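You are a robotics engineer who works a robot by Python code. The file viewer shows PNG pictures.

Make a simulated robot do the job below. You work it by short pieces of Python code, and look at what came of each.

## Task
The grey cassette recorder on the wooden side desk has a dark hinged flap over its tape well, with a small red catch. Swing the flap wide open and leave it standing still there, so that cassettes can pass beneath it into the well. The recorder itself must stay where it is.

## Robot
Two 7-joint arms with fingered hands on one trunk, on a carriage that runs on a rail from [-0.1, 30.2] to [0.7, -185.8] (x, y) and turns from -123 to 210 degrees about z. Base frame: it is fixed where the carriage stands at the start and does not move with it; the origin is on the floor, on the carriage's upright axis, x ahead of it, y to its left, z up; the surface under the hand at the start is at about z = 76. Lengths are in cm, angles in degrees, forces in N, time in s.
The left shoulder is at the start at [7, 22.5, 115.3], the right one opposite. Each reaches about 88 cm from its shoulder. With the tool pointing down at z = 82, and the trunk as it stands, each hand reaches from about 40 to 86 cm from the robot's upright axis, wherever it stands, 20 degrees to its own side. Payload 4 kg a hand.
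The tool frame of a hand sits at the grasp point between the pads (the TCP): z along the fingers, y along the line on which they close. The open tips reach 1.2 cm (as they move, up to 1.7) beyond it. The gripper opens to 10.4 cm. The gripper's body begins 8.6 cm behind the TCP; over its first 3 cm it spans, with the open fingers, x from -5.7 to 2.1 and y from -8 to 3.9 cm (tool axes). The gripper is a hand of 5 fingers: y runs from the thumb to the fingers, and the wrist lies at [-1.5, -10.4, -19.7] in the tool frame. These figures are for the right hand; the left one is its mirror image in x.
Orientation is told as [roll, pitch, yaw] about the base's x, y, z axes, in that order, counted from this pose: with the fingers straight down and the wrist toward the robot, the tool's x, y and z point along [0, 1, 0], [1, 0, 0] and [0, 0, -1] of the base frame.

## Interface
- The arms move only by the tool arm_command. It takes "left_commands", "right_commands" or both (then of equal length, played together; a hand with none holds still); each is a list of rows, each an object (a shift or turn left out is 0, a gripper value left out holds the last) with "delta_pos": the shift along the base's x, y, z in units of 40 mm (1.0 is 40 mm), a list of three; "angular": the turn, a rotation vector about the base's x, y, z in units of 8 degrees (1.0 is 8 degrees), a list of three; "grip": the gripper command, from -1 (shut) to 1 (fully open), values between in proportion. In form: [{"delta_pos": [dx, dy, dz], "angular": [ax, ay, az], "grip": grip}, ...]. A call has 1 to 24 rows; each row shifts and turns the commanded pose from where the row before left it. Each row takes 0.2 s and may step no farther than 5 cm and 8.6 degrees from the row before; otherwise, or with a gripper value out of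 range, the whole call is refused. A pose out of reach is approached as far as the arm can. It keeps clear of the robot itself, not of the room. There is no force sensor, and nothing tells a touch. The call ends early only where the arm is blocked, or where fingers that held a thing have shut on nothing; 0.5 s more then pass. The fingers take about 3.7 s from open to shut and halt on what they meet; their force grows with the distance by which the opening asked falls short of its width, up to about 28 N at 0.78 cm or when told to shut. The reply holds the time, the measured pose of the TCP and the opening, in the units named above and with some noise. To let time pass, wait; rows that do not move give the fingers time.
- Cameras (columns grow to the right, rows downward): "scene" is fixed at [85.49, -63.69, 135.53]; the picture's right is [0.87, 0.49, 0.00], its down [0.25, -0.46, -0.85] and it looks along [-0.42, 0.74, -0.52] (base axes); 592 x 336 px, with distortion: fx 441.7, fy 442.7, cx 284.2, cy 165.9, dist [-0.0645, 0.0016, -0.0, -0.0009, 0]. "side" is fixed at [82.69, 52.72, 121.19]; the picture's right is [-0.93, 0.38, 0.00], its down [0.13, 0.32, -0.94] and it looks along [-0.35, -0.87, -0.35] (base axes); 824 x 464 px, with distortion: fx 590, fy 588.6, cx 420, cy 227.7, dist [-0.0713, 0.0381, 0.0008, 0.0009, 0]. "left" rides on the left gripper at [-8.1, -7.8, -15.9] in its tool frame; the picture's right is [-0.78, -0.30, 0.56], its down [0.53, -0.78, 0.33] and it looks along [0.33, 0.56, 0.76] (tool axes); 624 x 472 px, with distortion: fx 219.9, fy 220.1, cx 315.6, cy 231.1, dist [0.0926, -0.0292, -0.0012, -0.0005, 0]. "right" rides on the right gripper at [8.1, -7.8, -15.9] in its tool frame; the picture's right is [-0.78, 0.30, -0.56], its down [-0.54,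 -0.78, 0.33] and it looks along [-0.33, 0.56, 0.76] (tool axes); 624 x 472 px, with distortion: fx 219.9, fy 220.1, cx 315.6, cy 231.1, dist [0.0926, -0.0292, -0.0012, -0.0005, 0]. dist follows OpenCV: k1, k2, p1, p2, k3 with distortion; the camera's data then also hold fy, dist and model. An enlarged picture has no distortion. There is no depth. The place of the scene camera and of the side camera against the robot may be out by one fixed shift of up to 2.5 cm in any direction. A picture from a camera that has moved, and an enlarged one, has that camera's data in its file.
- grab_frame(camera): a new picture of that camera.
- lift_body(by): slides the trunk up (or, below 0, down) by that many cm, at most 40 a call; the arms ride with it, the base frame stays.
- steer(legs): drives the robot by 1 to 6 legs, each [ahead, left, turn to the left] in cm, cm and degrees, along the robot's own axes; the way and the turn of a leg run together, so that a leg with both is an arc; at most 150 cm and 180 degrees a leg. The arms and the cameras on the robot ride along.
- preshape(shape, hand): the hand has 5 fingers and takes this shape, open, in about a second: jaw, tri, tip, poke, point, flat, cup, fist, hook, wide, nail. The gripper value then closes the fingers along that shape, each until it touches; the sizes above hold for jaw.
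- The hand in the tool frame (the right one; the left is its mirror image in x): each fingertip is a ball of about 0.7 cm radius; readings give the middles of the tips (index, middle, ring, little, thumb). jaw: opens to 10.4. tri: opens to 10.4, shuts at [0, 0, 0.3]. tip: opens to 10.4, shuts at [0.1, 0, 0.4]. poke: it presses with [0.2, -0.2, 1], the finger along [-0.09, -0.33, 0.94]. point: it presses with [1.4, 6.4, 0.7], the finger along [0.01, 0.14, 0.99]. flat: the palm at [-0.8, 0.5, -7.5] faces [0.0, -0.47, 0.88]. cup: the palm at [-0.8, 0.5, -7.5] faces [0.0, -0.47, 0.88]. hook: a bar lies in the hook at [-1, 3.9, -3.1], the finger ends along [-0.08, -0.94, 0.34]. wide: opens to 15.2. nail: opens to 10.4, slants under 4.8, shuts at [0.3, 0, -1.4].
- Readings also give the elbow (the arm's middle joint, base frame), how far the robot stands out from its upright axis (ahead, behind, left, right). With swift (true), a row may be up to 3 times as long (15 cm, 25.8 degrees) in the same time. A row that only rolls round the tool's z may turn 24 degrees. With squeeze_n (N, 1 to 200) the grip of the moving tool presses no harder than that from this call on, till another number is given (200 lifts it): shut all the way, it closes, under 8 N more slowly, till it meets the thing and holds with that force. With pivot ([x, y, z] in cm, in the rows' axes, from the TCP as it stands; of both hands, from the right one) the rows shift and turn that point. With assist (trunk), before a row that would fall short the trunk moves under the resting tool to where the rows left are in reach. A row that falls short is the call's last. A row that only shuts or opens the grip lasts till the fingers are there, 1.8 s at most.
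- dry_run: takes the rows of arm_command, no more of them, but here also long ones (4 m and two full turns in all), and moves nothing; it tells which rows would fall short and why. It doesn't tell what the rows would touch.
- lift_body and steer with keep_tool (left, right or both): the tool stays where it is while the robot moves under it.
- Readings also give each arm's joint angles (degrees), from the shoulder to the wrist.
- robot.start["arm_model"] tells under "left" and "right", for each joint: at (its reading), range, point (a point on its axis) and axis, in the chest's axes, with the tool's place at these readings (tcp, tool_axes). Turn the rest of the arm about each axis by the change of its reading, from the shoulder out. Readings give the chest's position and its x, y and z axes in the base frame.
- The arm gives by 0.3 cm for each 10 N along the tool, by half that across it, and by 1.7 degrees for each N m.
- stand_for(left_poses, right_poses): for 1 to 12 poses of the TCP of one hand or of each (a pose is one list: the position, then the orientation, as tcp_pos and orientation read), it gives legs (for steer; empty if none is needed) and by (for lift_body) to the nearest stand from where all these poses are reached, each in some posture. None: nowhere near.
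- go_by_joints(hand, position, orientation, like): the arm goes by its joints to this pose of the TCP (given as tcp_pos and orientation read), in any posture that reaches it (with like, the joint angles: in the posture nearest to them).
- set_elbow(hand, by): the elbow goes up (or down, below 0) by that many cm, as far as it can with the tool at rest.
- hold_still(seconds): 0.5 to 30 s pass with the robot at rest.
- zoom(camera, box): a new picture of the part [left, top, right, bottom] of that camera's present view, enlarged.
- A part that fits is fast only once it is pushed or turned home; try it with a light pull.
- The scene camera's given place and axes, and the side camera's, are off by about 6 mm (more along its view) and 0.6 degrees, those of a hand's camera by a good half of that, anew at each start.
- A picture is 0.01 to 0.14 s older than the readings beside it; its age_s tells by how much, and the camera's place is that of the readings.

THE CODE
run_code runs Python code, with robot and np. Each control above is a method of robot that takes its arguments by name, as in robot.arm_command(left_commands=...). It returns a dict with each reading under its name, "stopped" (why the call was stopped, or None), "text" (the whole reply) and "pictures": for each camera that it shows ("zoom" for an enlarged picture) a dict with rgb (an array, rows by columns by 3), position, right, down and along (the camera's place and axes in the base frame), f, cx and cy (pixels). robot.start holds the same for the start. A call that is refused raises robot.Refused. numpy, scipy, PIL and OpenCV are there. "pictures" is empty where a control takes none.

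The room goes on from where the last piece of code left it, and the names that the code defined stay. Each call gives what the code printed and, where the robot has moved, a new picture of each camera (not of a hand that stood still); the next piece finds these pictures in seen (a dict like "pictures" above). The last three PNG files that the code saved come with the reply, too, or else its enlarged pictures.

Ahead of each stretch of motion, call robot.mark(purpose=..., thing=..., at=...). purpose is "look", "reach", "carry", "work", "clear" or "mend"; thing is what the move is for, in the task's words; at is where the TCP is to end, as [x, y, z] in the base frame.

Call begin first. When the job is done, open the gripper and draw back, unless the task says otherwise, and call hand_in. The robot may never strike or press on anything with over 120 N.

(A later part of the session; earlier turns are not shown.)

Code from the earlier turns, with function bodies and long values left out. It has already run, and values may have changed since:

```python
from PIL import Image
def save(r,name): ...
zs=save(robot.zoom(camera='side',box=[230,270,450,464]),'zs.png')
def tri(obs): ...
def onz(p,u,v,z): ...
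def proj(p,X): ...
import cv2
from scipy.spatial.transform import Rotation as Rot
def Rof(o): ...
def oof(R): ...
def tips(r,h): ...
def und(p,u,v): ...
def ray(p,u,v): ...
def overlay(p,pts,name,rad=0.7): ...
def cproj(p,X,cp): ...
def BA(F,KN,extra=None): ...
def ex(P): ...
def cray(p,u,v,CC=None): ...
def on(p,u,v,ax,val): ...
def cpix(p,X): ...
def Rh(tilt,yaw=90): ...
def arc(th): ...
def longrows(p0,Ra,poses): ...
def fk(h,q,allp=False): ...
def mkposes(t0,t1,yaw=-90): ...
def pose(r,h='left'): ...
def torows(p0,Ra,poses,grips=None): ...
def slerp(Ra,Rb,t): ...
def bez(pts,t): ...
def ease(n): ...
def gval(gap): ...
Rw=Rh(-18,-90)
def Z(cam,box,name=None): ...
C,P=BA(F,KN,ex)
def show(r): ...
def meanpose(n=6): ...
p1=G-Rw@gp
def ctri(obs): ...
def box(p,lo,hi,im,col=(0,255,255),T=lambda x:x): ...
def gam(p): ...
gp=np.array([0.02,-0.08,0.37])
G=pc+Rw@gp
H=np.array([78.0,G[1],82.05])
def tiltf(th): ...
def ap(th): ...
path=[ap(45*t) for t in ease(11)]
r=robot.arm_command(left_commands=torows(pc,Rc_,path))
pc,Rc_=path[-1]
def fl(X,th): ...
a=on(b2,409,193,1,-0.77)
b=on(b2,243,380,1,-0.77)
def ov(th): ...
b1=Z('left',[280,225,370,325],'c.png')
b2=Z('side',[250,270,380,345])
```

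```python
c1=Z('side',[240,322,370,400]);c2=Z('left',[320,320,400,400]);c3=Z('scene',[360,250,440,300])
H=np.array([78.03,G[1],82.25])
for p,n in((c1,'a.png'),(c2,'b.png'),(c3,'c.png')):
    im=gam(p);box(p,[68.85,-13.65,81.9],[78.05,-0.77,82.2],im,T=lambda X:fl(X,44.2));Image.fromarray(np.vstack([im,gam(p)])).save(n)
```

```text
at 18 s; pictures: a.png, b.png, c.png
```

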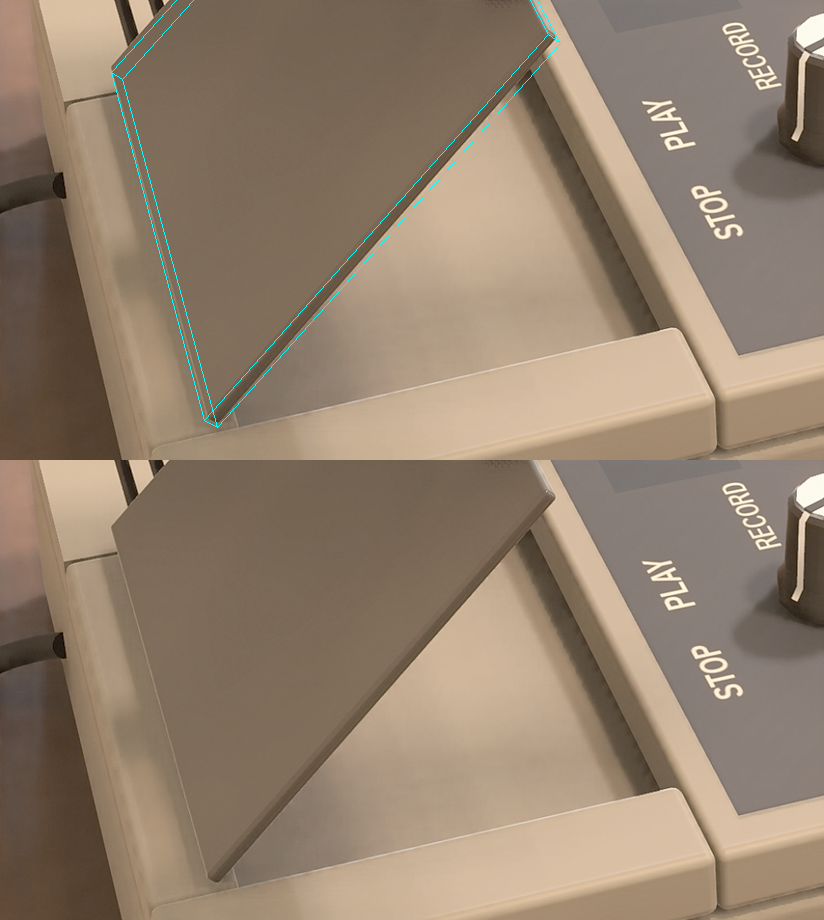

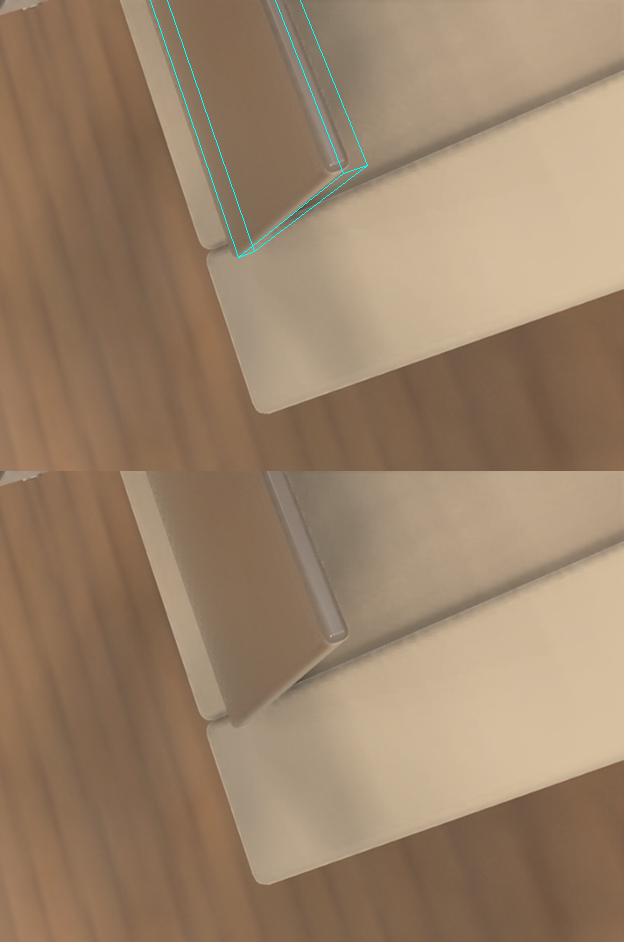

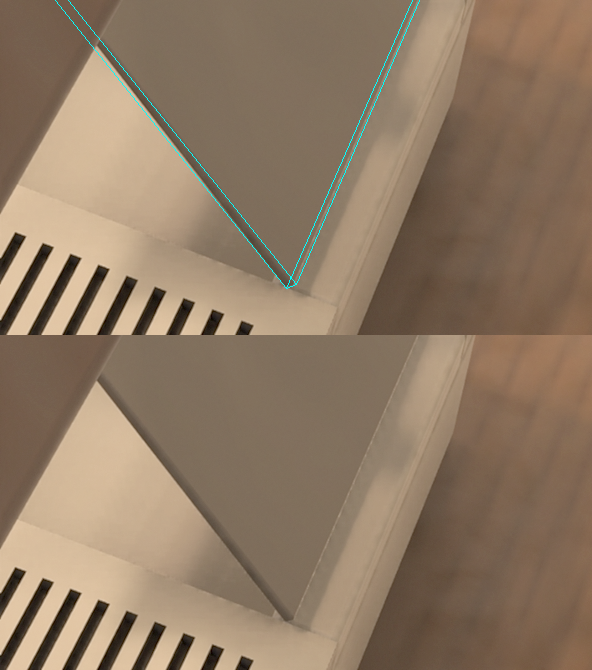

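```python
H=np.array([78.05,G[1],82.2]);G=np.array([69.14,G[1],83.15])
def tiltf(th): return -9+10*min(th-45,50)/50
path=[ap(45+52*t) for t in ease(12)]
r=robot.arm_command(left_commands=torows(pc,Rc_,path));show(r);pc,Rc_=path[-1];print(pc)
b1=Z('left',[250,190,430,400],'a.png');b2=Z('side',[200,250,440,420],'b.png');b3=Z('scene',[340,180,480,320],'c.png')
```

```text
None 21.1 [79.96, -7.27, 91.28] [-1.3, 0.2, -89.9] 3.33 [[0.04, 2.27, 0.38], [0.0, -2.34, 0.35]] [76.8, 51.0, -69.0, 43.0, 109.7, -74.1, -63.6]
tips [[80.0, -9.54, 90.89], [79.95, -4.93, 90.94]]
[80.06523513 -7.29       91.29810303]
at 21 s; pictures: scene, left, side, a.png, b.png, c.png
```

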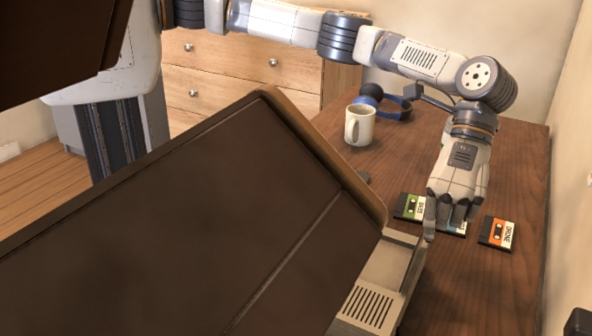

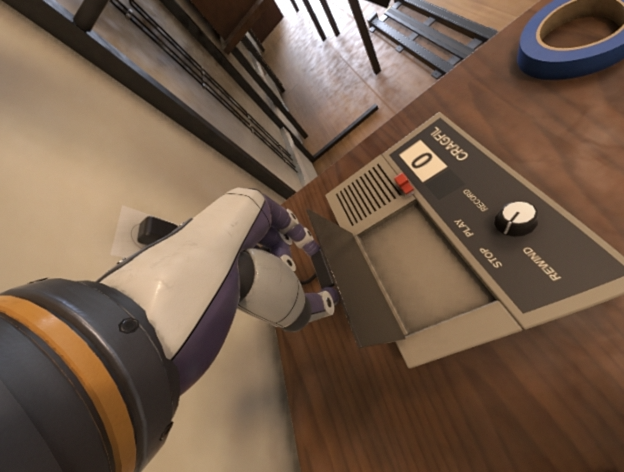

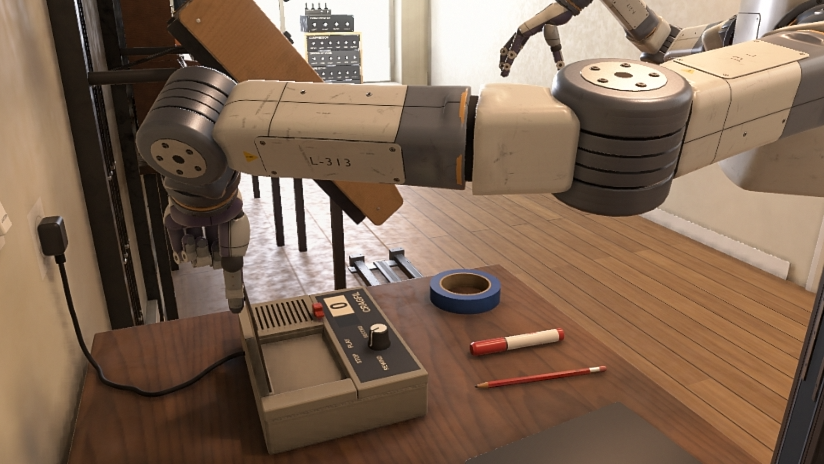

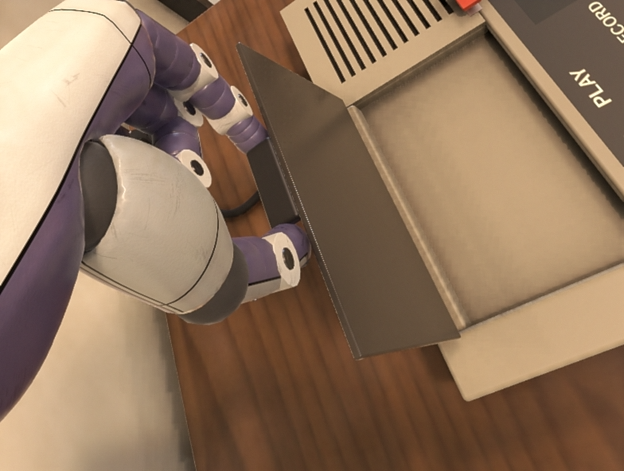

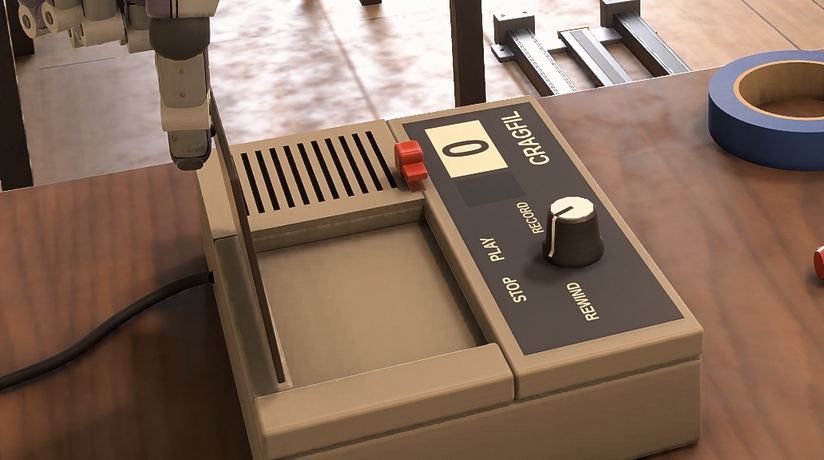

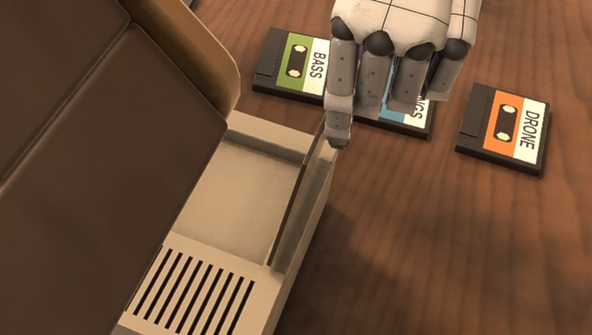

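```python
def ang(X): return np.degrees(np.arctan2(X[2]-H[2],H[0]-X[0])).round(1),np.hypot(X[2]-H[2],H[0]-X[0]).round(2)
print(ang(on(b1,355,358,1,-0.77)),ang(on(b1,238,43,1,-13.65)),ang(on(b2,208,84,1,-13.65)))
def shift():
    n=Z('side',[230,270,450,464])
    out=[]
    for (x0,y0,x1,y1) in ((385,45,500,120),(440,185,540,245),(230,340,330,445),(540,270,630,355)):
        g0=cv2.cvtColor(zs['rgb'],cv2.COLOR_RGB2GRAY).astype(np.float32)[y0:y1,x0:x1];g1=cv2.cvtColor(n['rgb'],cv2.COLOR_RGB2GRAY).astype(np.float32)[y0:y1,x0:x1]
        W=np.eye(2,3,dtype=np.float32)
        try: _,W=cv2.findTransformECC(g0,g1,W,cv2.MOTION_TRANSLATION);out.append((W[:,2]*75/1368).round(3).tolist())
        except Exception as e: out.append(None)
    return out
print(shift())
b1=Z('left',[280,225,370,325],'c.png');b2=Z('side',[190,270,320,345])
ov(96.5)
```

```text
(np.float64(97.2), np.float64(8.81)) (np.float64(94.4), np.float64(9.43)) (np.float64(93.4), np.float64(7.23))
[[-0.0020000000949949026, 0.0], [0.003000000026077032, -0.0020000000949949026], [-0.004999999888241291, 0.003000000026077032], [-0.07400000095367432, -0.007000000216066837]]
at 21 s; pictures: c.png, a.png, b.png
```

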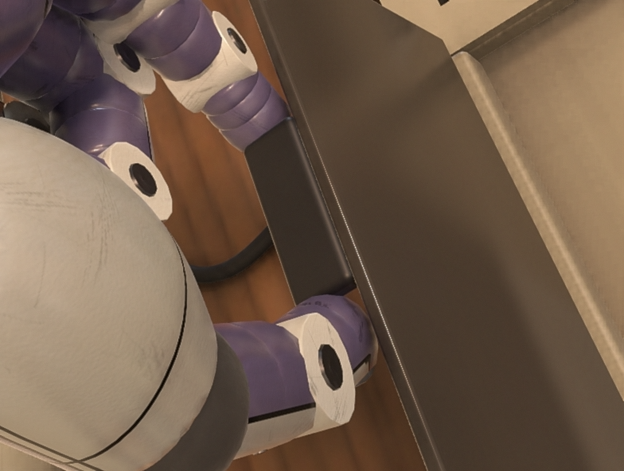

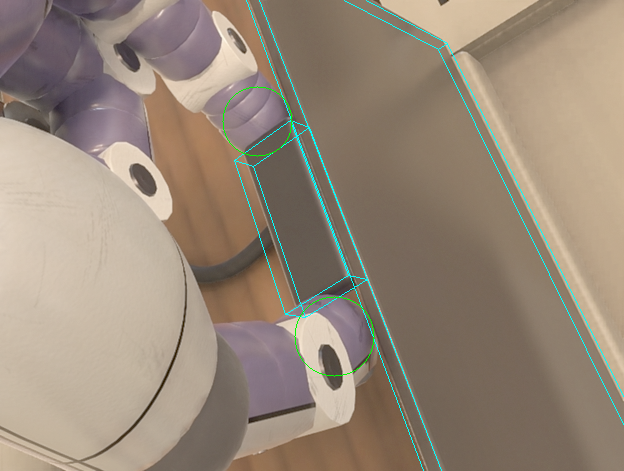

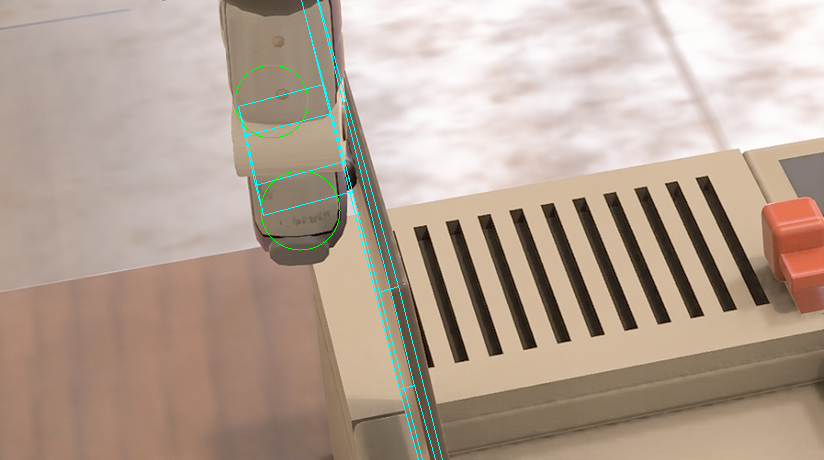

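```python
robot.mark(purpose='work',thing='flap',at=ap(105)[0].round(2).tolist())
path=[ap(97+8*t) for t in ease(5)]
r=robot.arm_command(left_commands=torows(pc,Rc_,path),squeeze_n=3);show(r);pc,Rc_=path[-1];print(pc)
print(shift())
b1=Z('left',[280,225,370,325],'c.png');b2=Z('side',[160,270,340,400])
ov(104)
```

```text
None 22.5 [81.27, -7.31, 90.97] [-1.1, 0.1, -89.8] 3.0 [[0.04, 2.27, 0.38], [0.12, -2.42, 0.22]] [78.0, 47.4, -68.7, 35.1, 109.4, -75.7, -67.5]
tips [[81.31, -9.58, 90.59], [81.38, -4.89, 90.75]]
[81.26016766 -7.29       90.93081371]
[[-0.0, -0.0], [0.0020000000949949026, -0.0020000000949949026], [-0.012000000104308128, 0.017999999225139618], [-0.06300000101327896, -0.009999999776482582]]
at 23 s; pictures: scene, left, side, c.png, a.png, b.png
```

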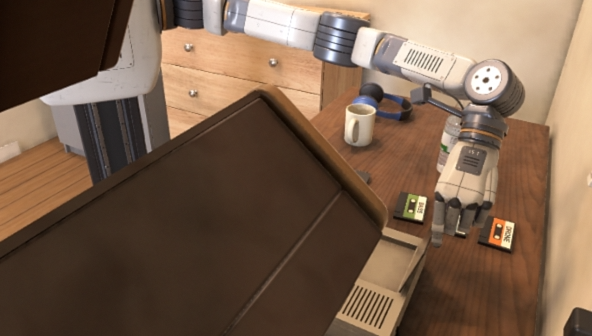

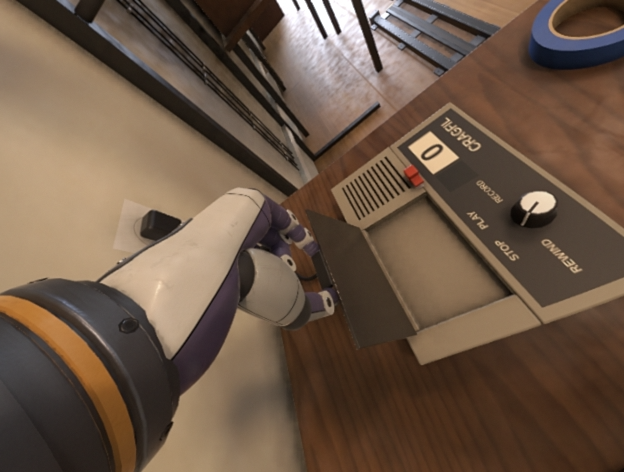

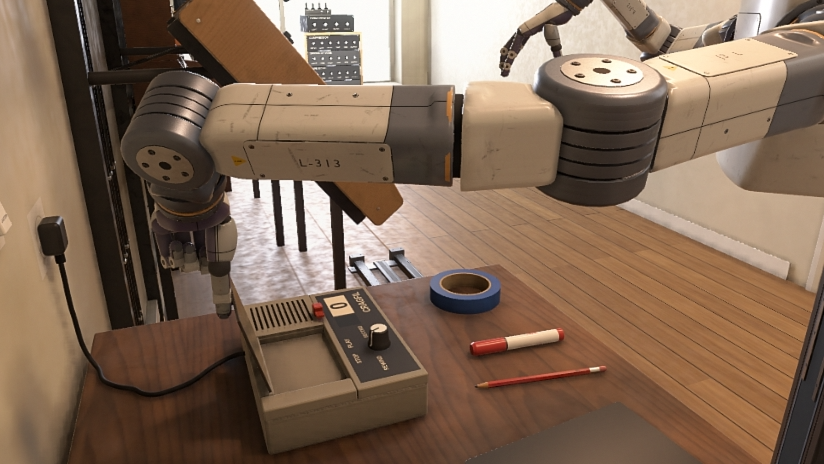

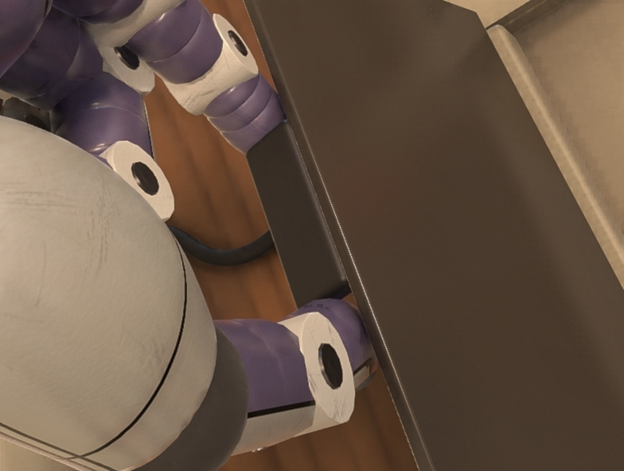

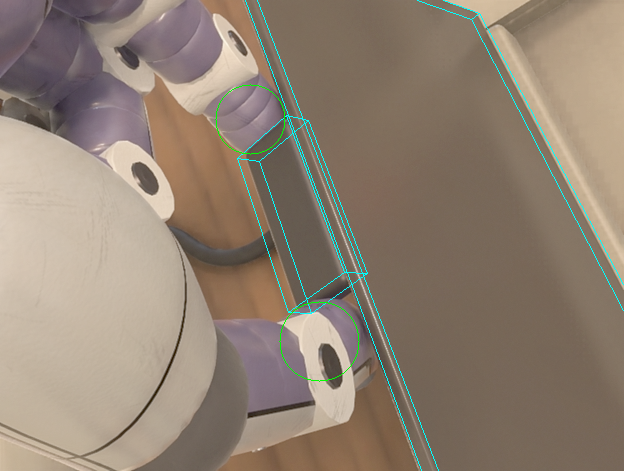

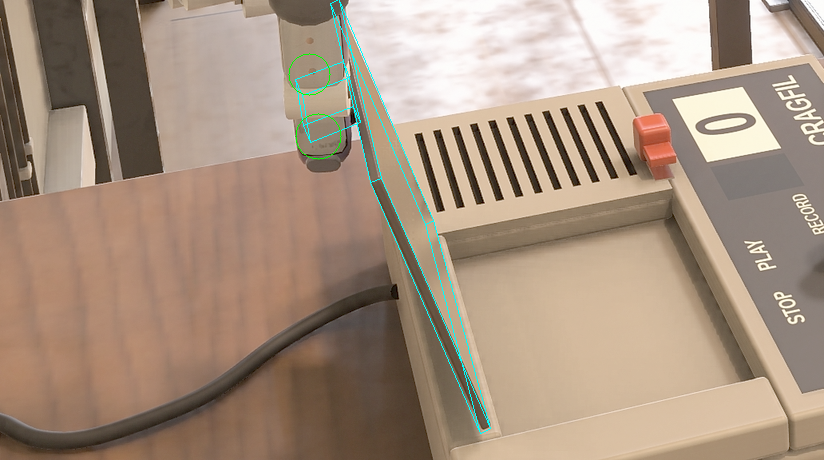

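```python
robot.mark(purpose='work',thing='flap',at=ap(112)[0].round(2).tolist())
path=[ap(105+7*t) for t in ease(5)]
rows=torows(pc,Rc_,path);d=robot.dry_run(left_commands=rows);print(d['text'])
if 'every row' in d['text']:
    r=robot.arm_command(left_commands=rows);show(r);pc,Rc_=path[-1];print(pc)
print(shift())
b1=Z('left',[280,225,370,325],'c.png');b2=Z('side',[160,270,340,400])
ov(110)
```

```text
every row is in reach
left fingertips at the last pose, as now bent (base frame): [[82.2, -9.6, 90.1], [83.2, -7.0, 95.9], [84.8, -6.7, 96.5], [86.0, -6.6, 97.0], [82.3, -4.9, 90.2]]
None 23.8 [82.19, -7.32, 90.58] [-1.2, 0.1, -90.0] 2.71 [[-0.01, 1.7, 0.27], [0.05, -1.71, 0.19]] [79.1, 43.6, -68.4, 26.8, 109.2, -77.2, -72.0]
tips [[82.17, -9.02, 90.31], [82.24, -5.61, 90.39]]
[82.25502985 -7.29       90.47562458]
[[-0.0, -0.0], [0.0020000000949949026, -0.0020000000949949026], [-0.026000000536441803, 0.04399999976158142], [-0.08299999684095383, 0.027000000700354576]]
at 26 s; pictures: scene, left, side, c.png, a.png, b.png
```

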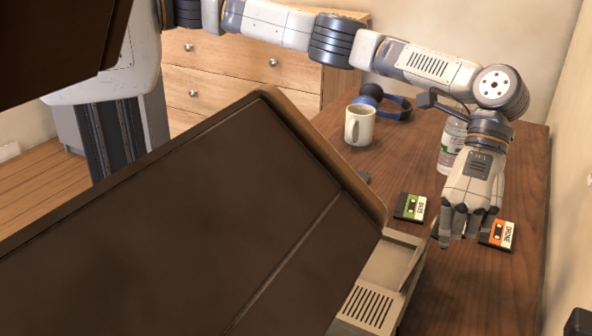

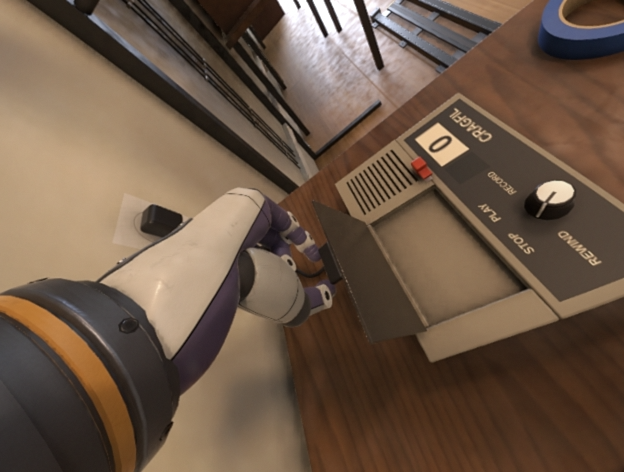

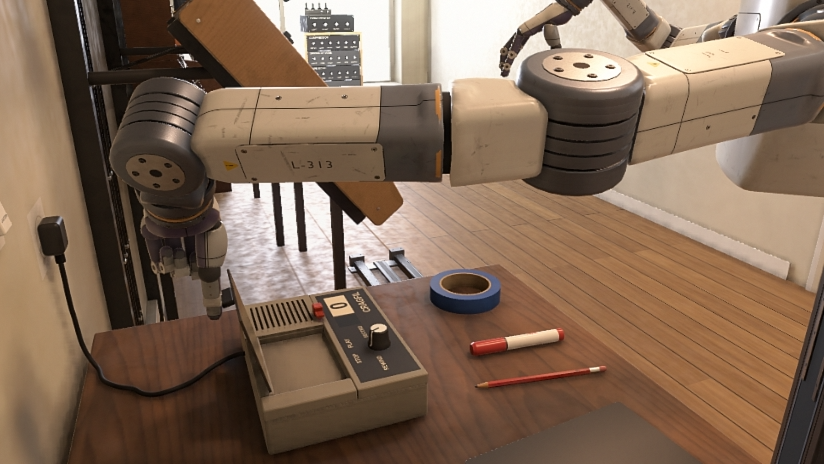

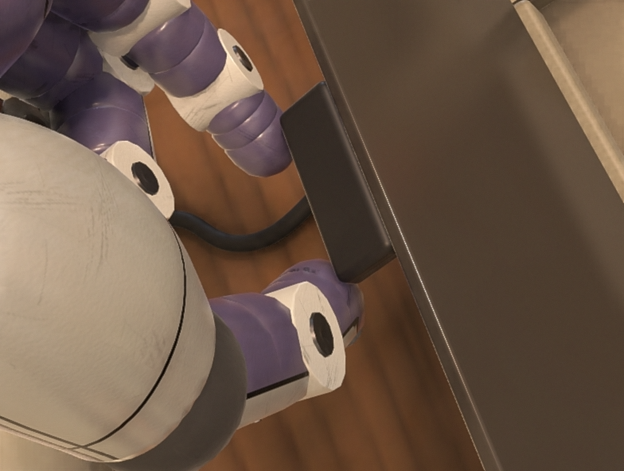

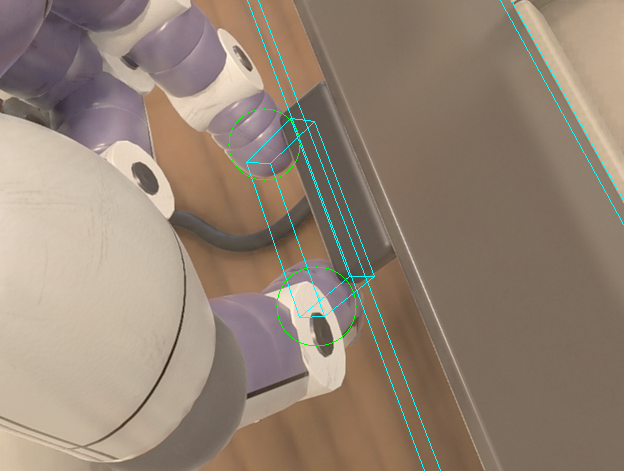

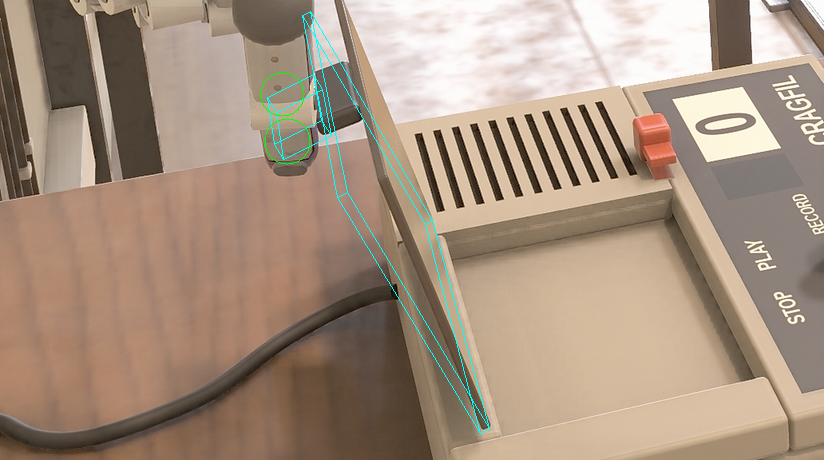

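```python
pe=np.array([66.0,-6.0,104.0]);Re=Rh(-8,-90)
robot.mark(purpose='clear',thing='flap',at=pe.tolist())
path=[(bez([pc,pc+[0.2,0,5.5],pc+[-3,0,11],pe],t),slerp(Rc_,Re,t)) for t in ease(13)]
rows=[{'grip':gval(5.6)}]+torows(pc,Rc_,path,1.0)
d=robot.dry_run(left_commands=rows);print(d['text'])
if 'every row' in d['text']:
    r=robot.arm_command(left_commands=rows);show(r);pc,Rc_=path[-1]
print(shift())
b2=Z('side',[160,250,440,464],'a.png');b3=Z('scene',[340,190,480,330],'b.png');b4=Z('side',[160,270,340,400],'c.png')
```

```text
every row is in reach
left fingertips at the last pose, as now bent (base frame): [[66.0, -7.7, 103.7], [66.1, -5.7, 109.5], [67.6, -5.4, 110.4], [68.6, -5.3, 111.0], [66.0, -4.3, 103.8]]
None 30.4 [66.04, -5.91, 103.98] [8.0, 0.2, -89.6] 9.92 [[0.01, 5.81, 0.2], [0.0, -5.91, 0.21]] [83.5, 75.2, -67.9, 97.8, 101.1, -69.9, -30.1]
tips [[66.12, -11.72, 103.76], [66.03, 0.0, 103.79]]
[[-0.0, -0.0], [0.0010000000474974513, -0.0020000000949949026], [-0.02500000037252903, 0.026000000536441803], [-0.07400000095367432, -0.009999999776482582]]
at 30 s; pictures: scene, left, side, a.png, b.png, c.png
```

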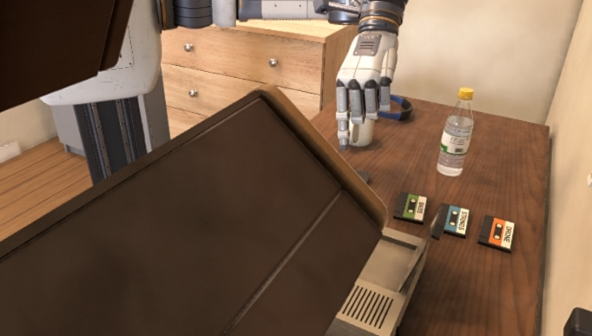

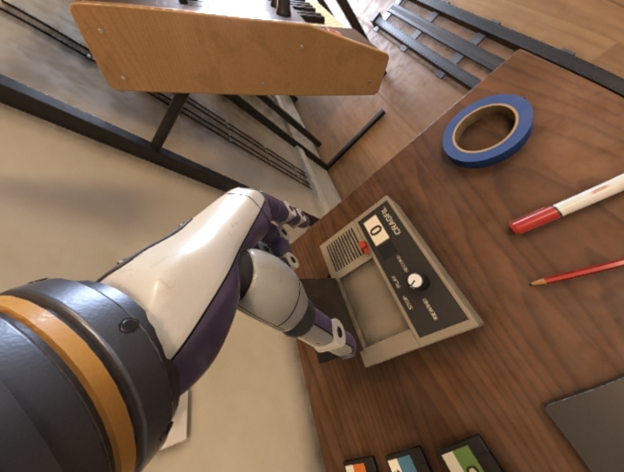

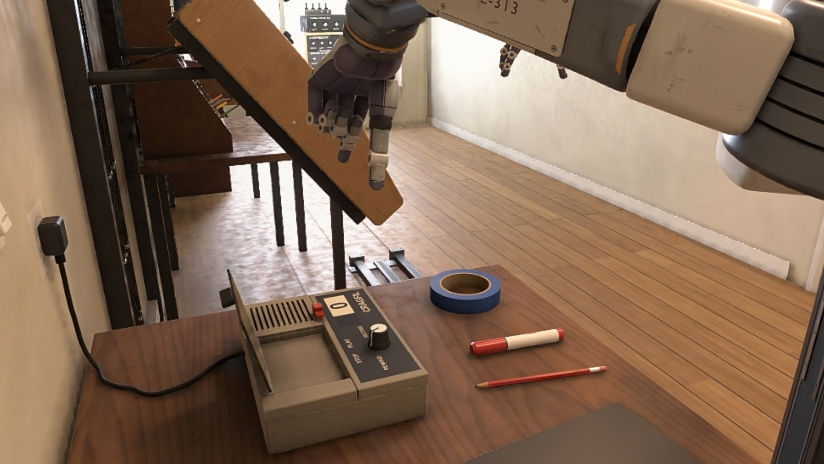

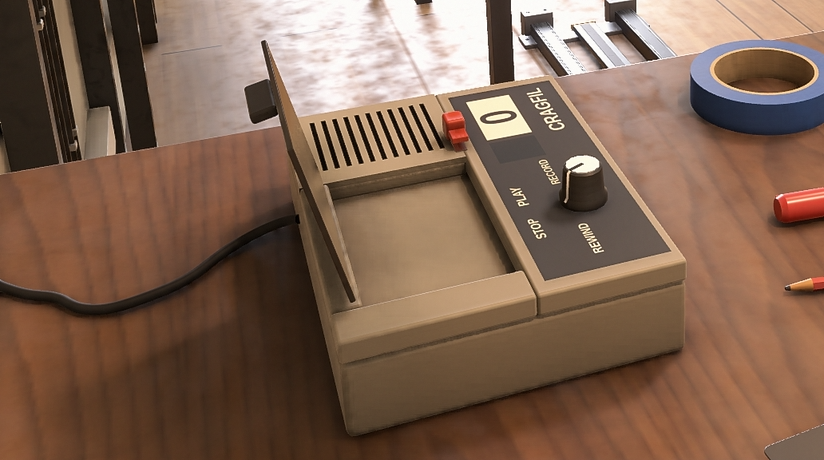

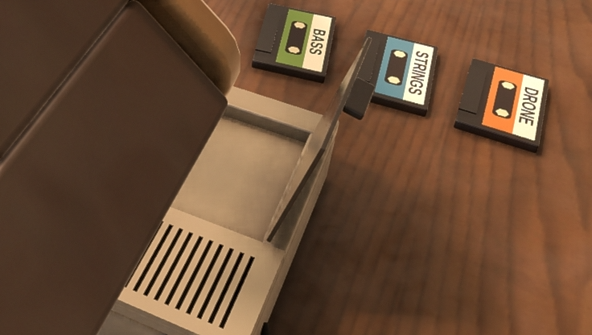

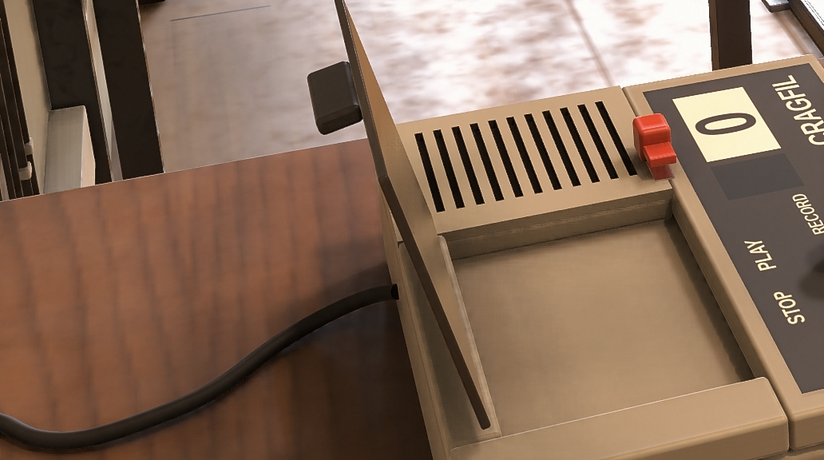

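```python
X,e=ctri([(b2,281,123),(b3,370,37)]);print(X,e,ang(X),ang(on(b4,380,181,1,-0.77)))
robot.hold_still(seconds=2)
b5=Z('side',[160,270,340,400],'c.png')
g=lambda p:cv2.cvtColor(p['rgb'],cv2.COLOR_RGB2GRAY).astype(np.float32)[20:150,290:400]
print(cv2.findTransformECC(g(b4),g(b5),np.eye(2,3,dtype=np.float32),cv2.MOTION_TRANSLATION)[1][:,2])
```

```text
[80.11 -1.85 92.09] [0.02, 0.02] (np.float64(101.8), np.float64(10.1)) (np.float64(102.4), np.float64(9.12))
[ 0.00626143 -0.00140395]
at 32 s; pictures: scene, side, c.png
```

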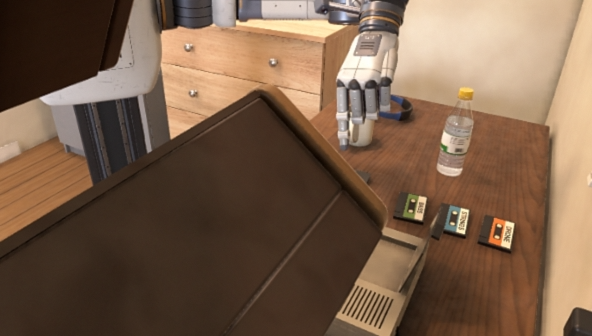

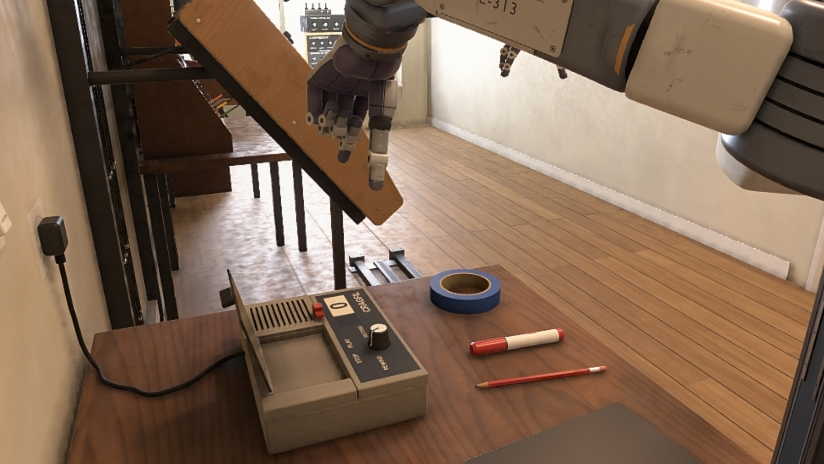

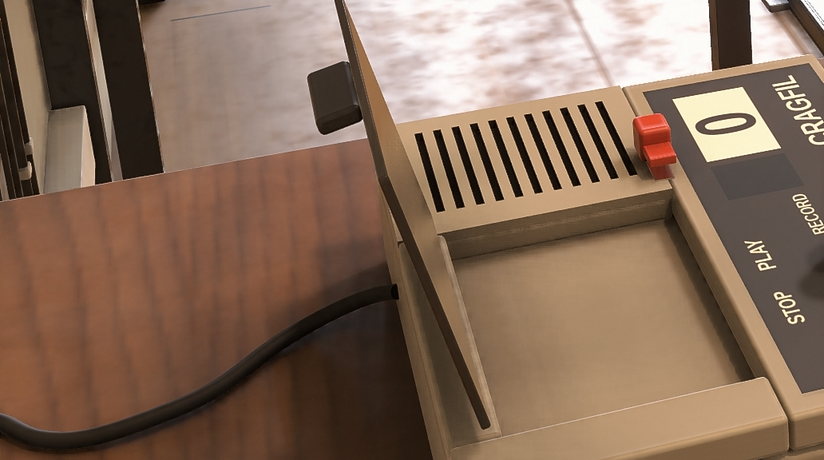

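Request:
hand_in()

```text
Handed in.
```

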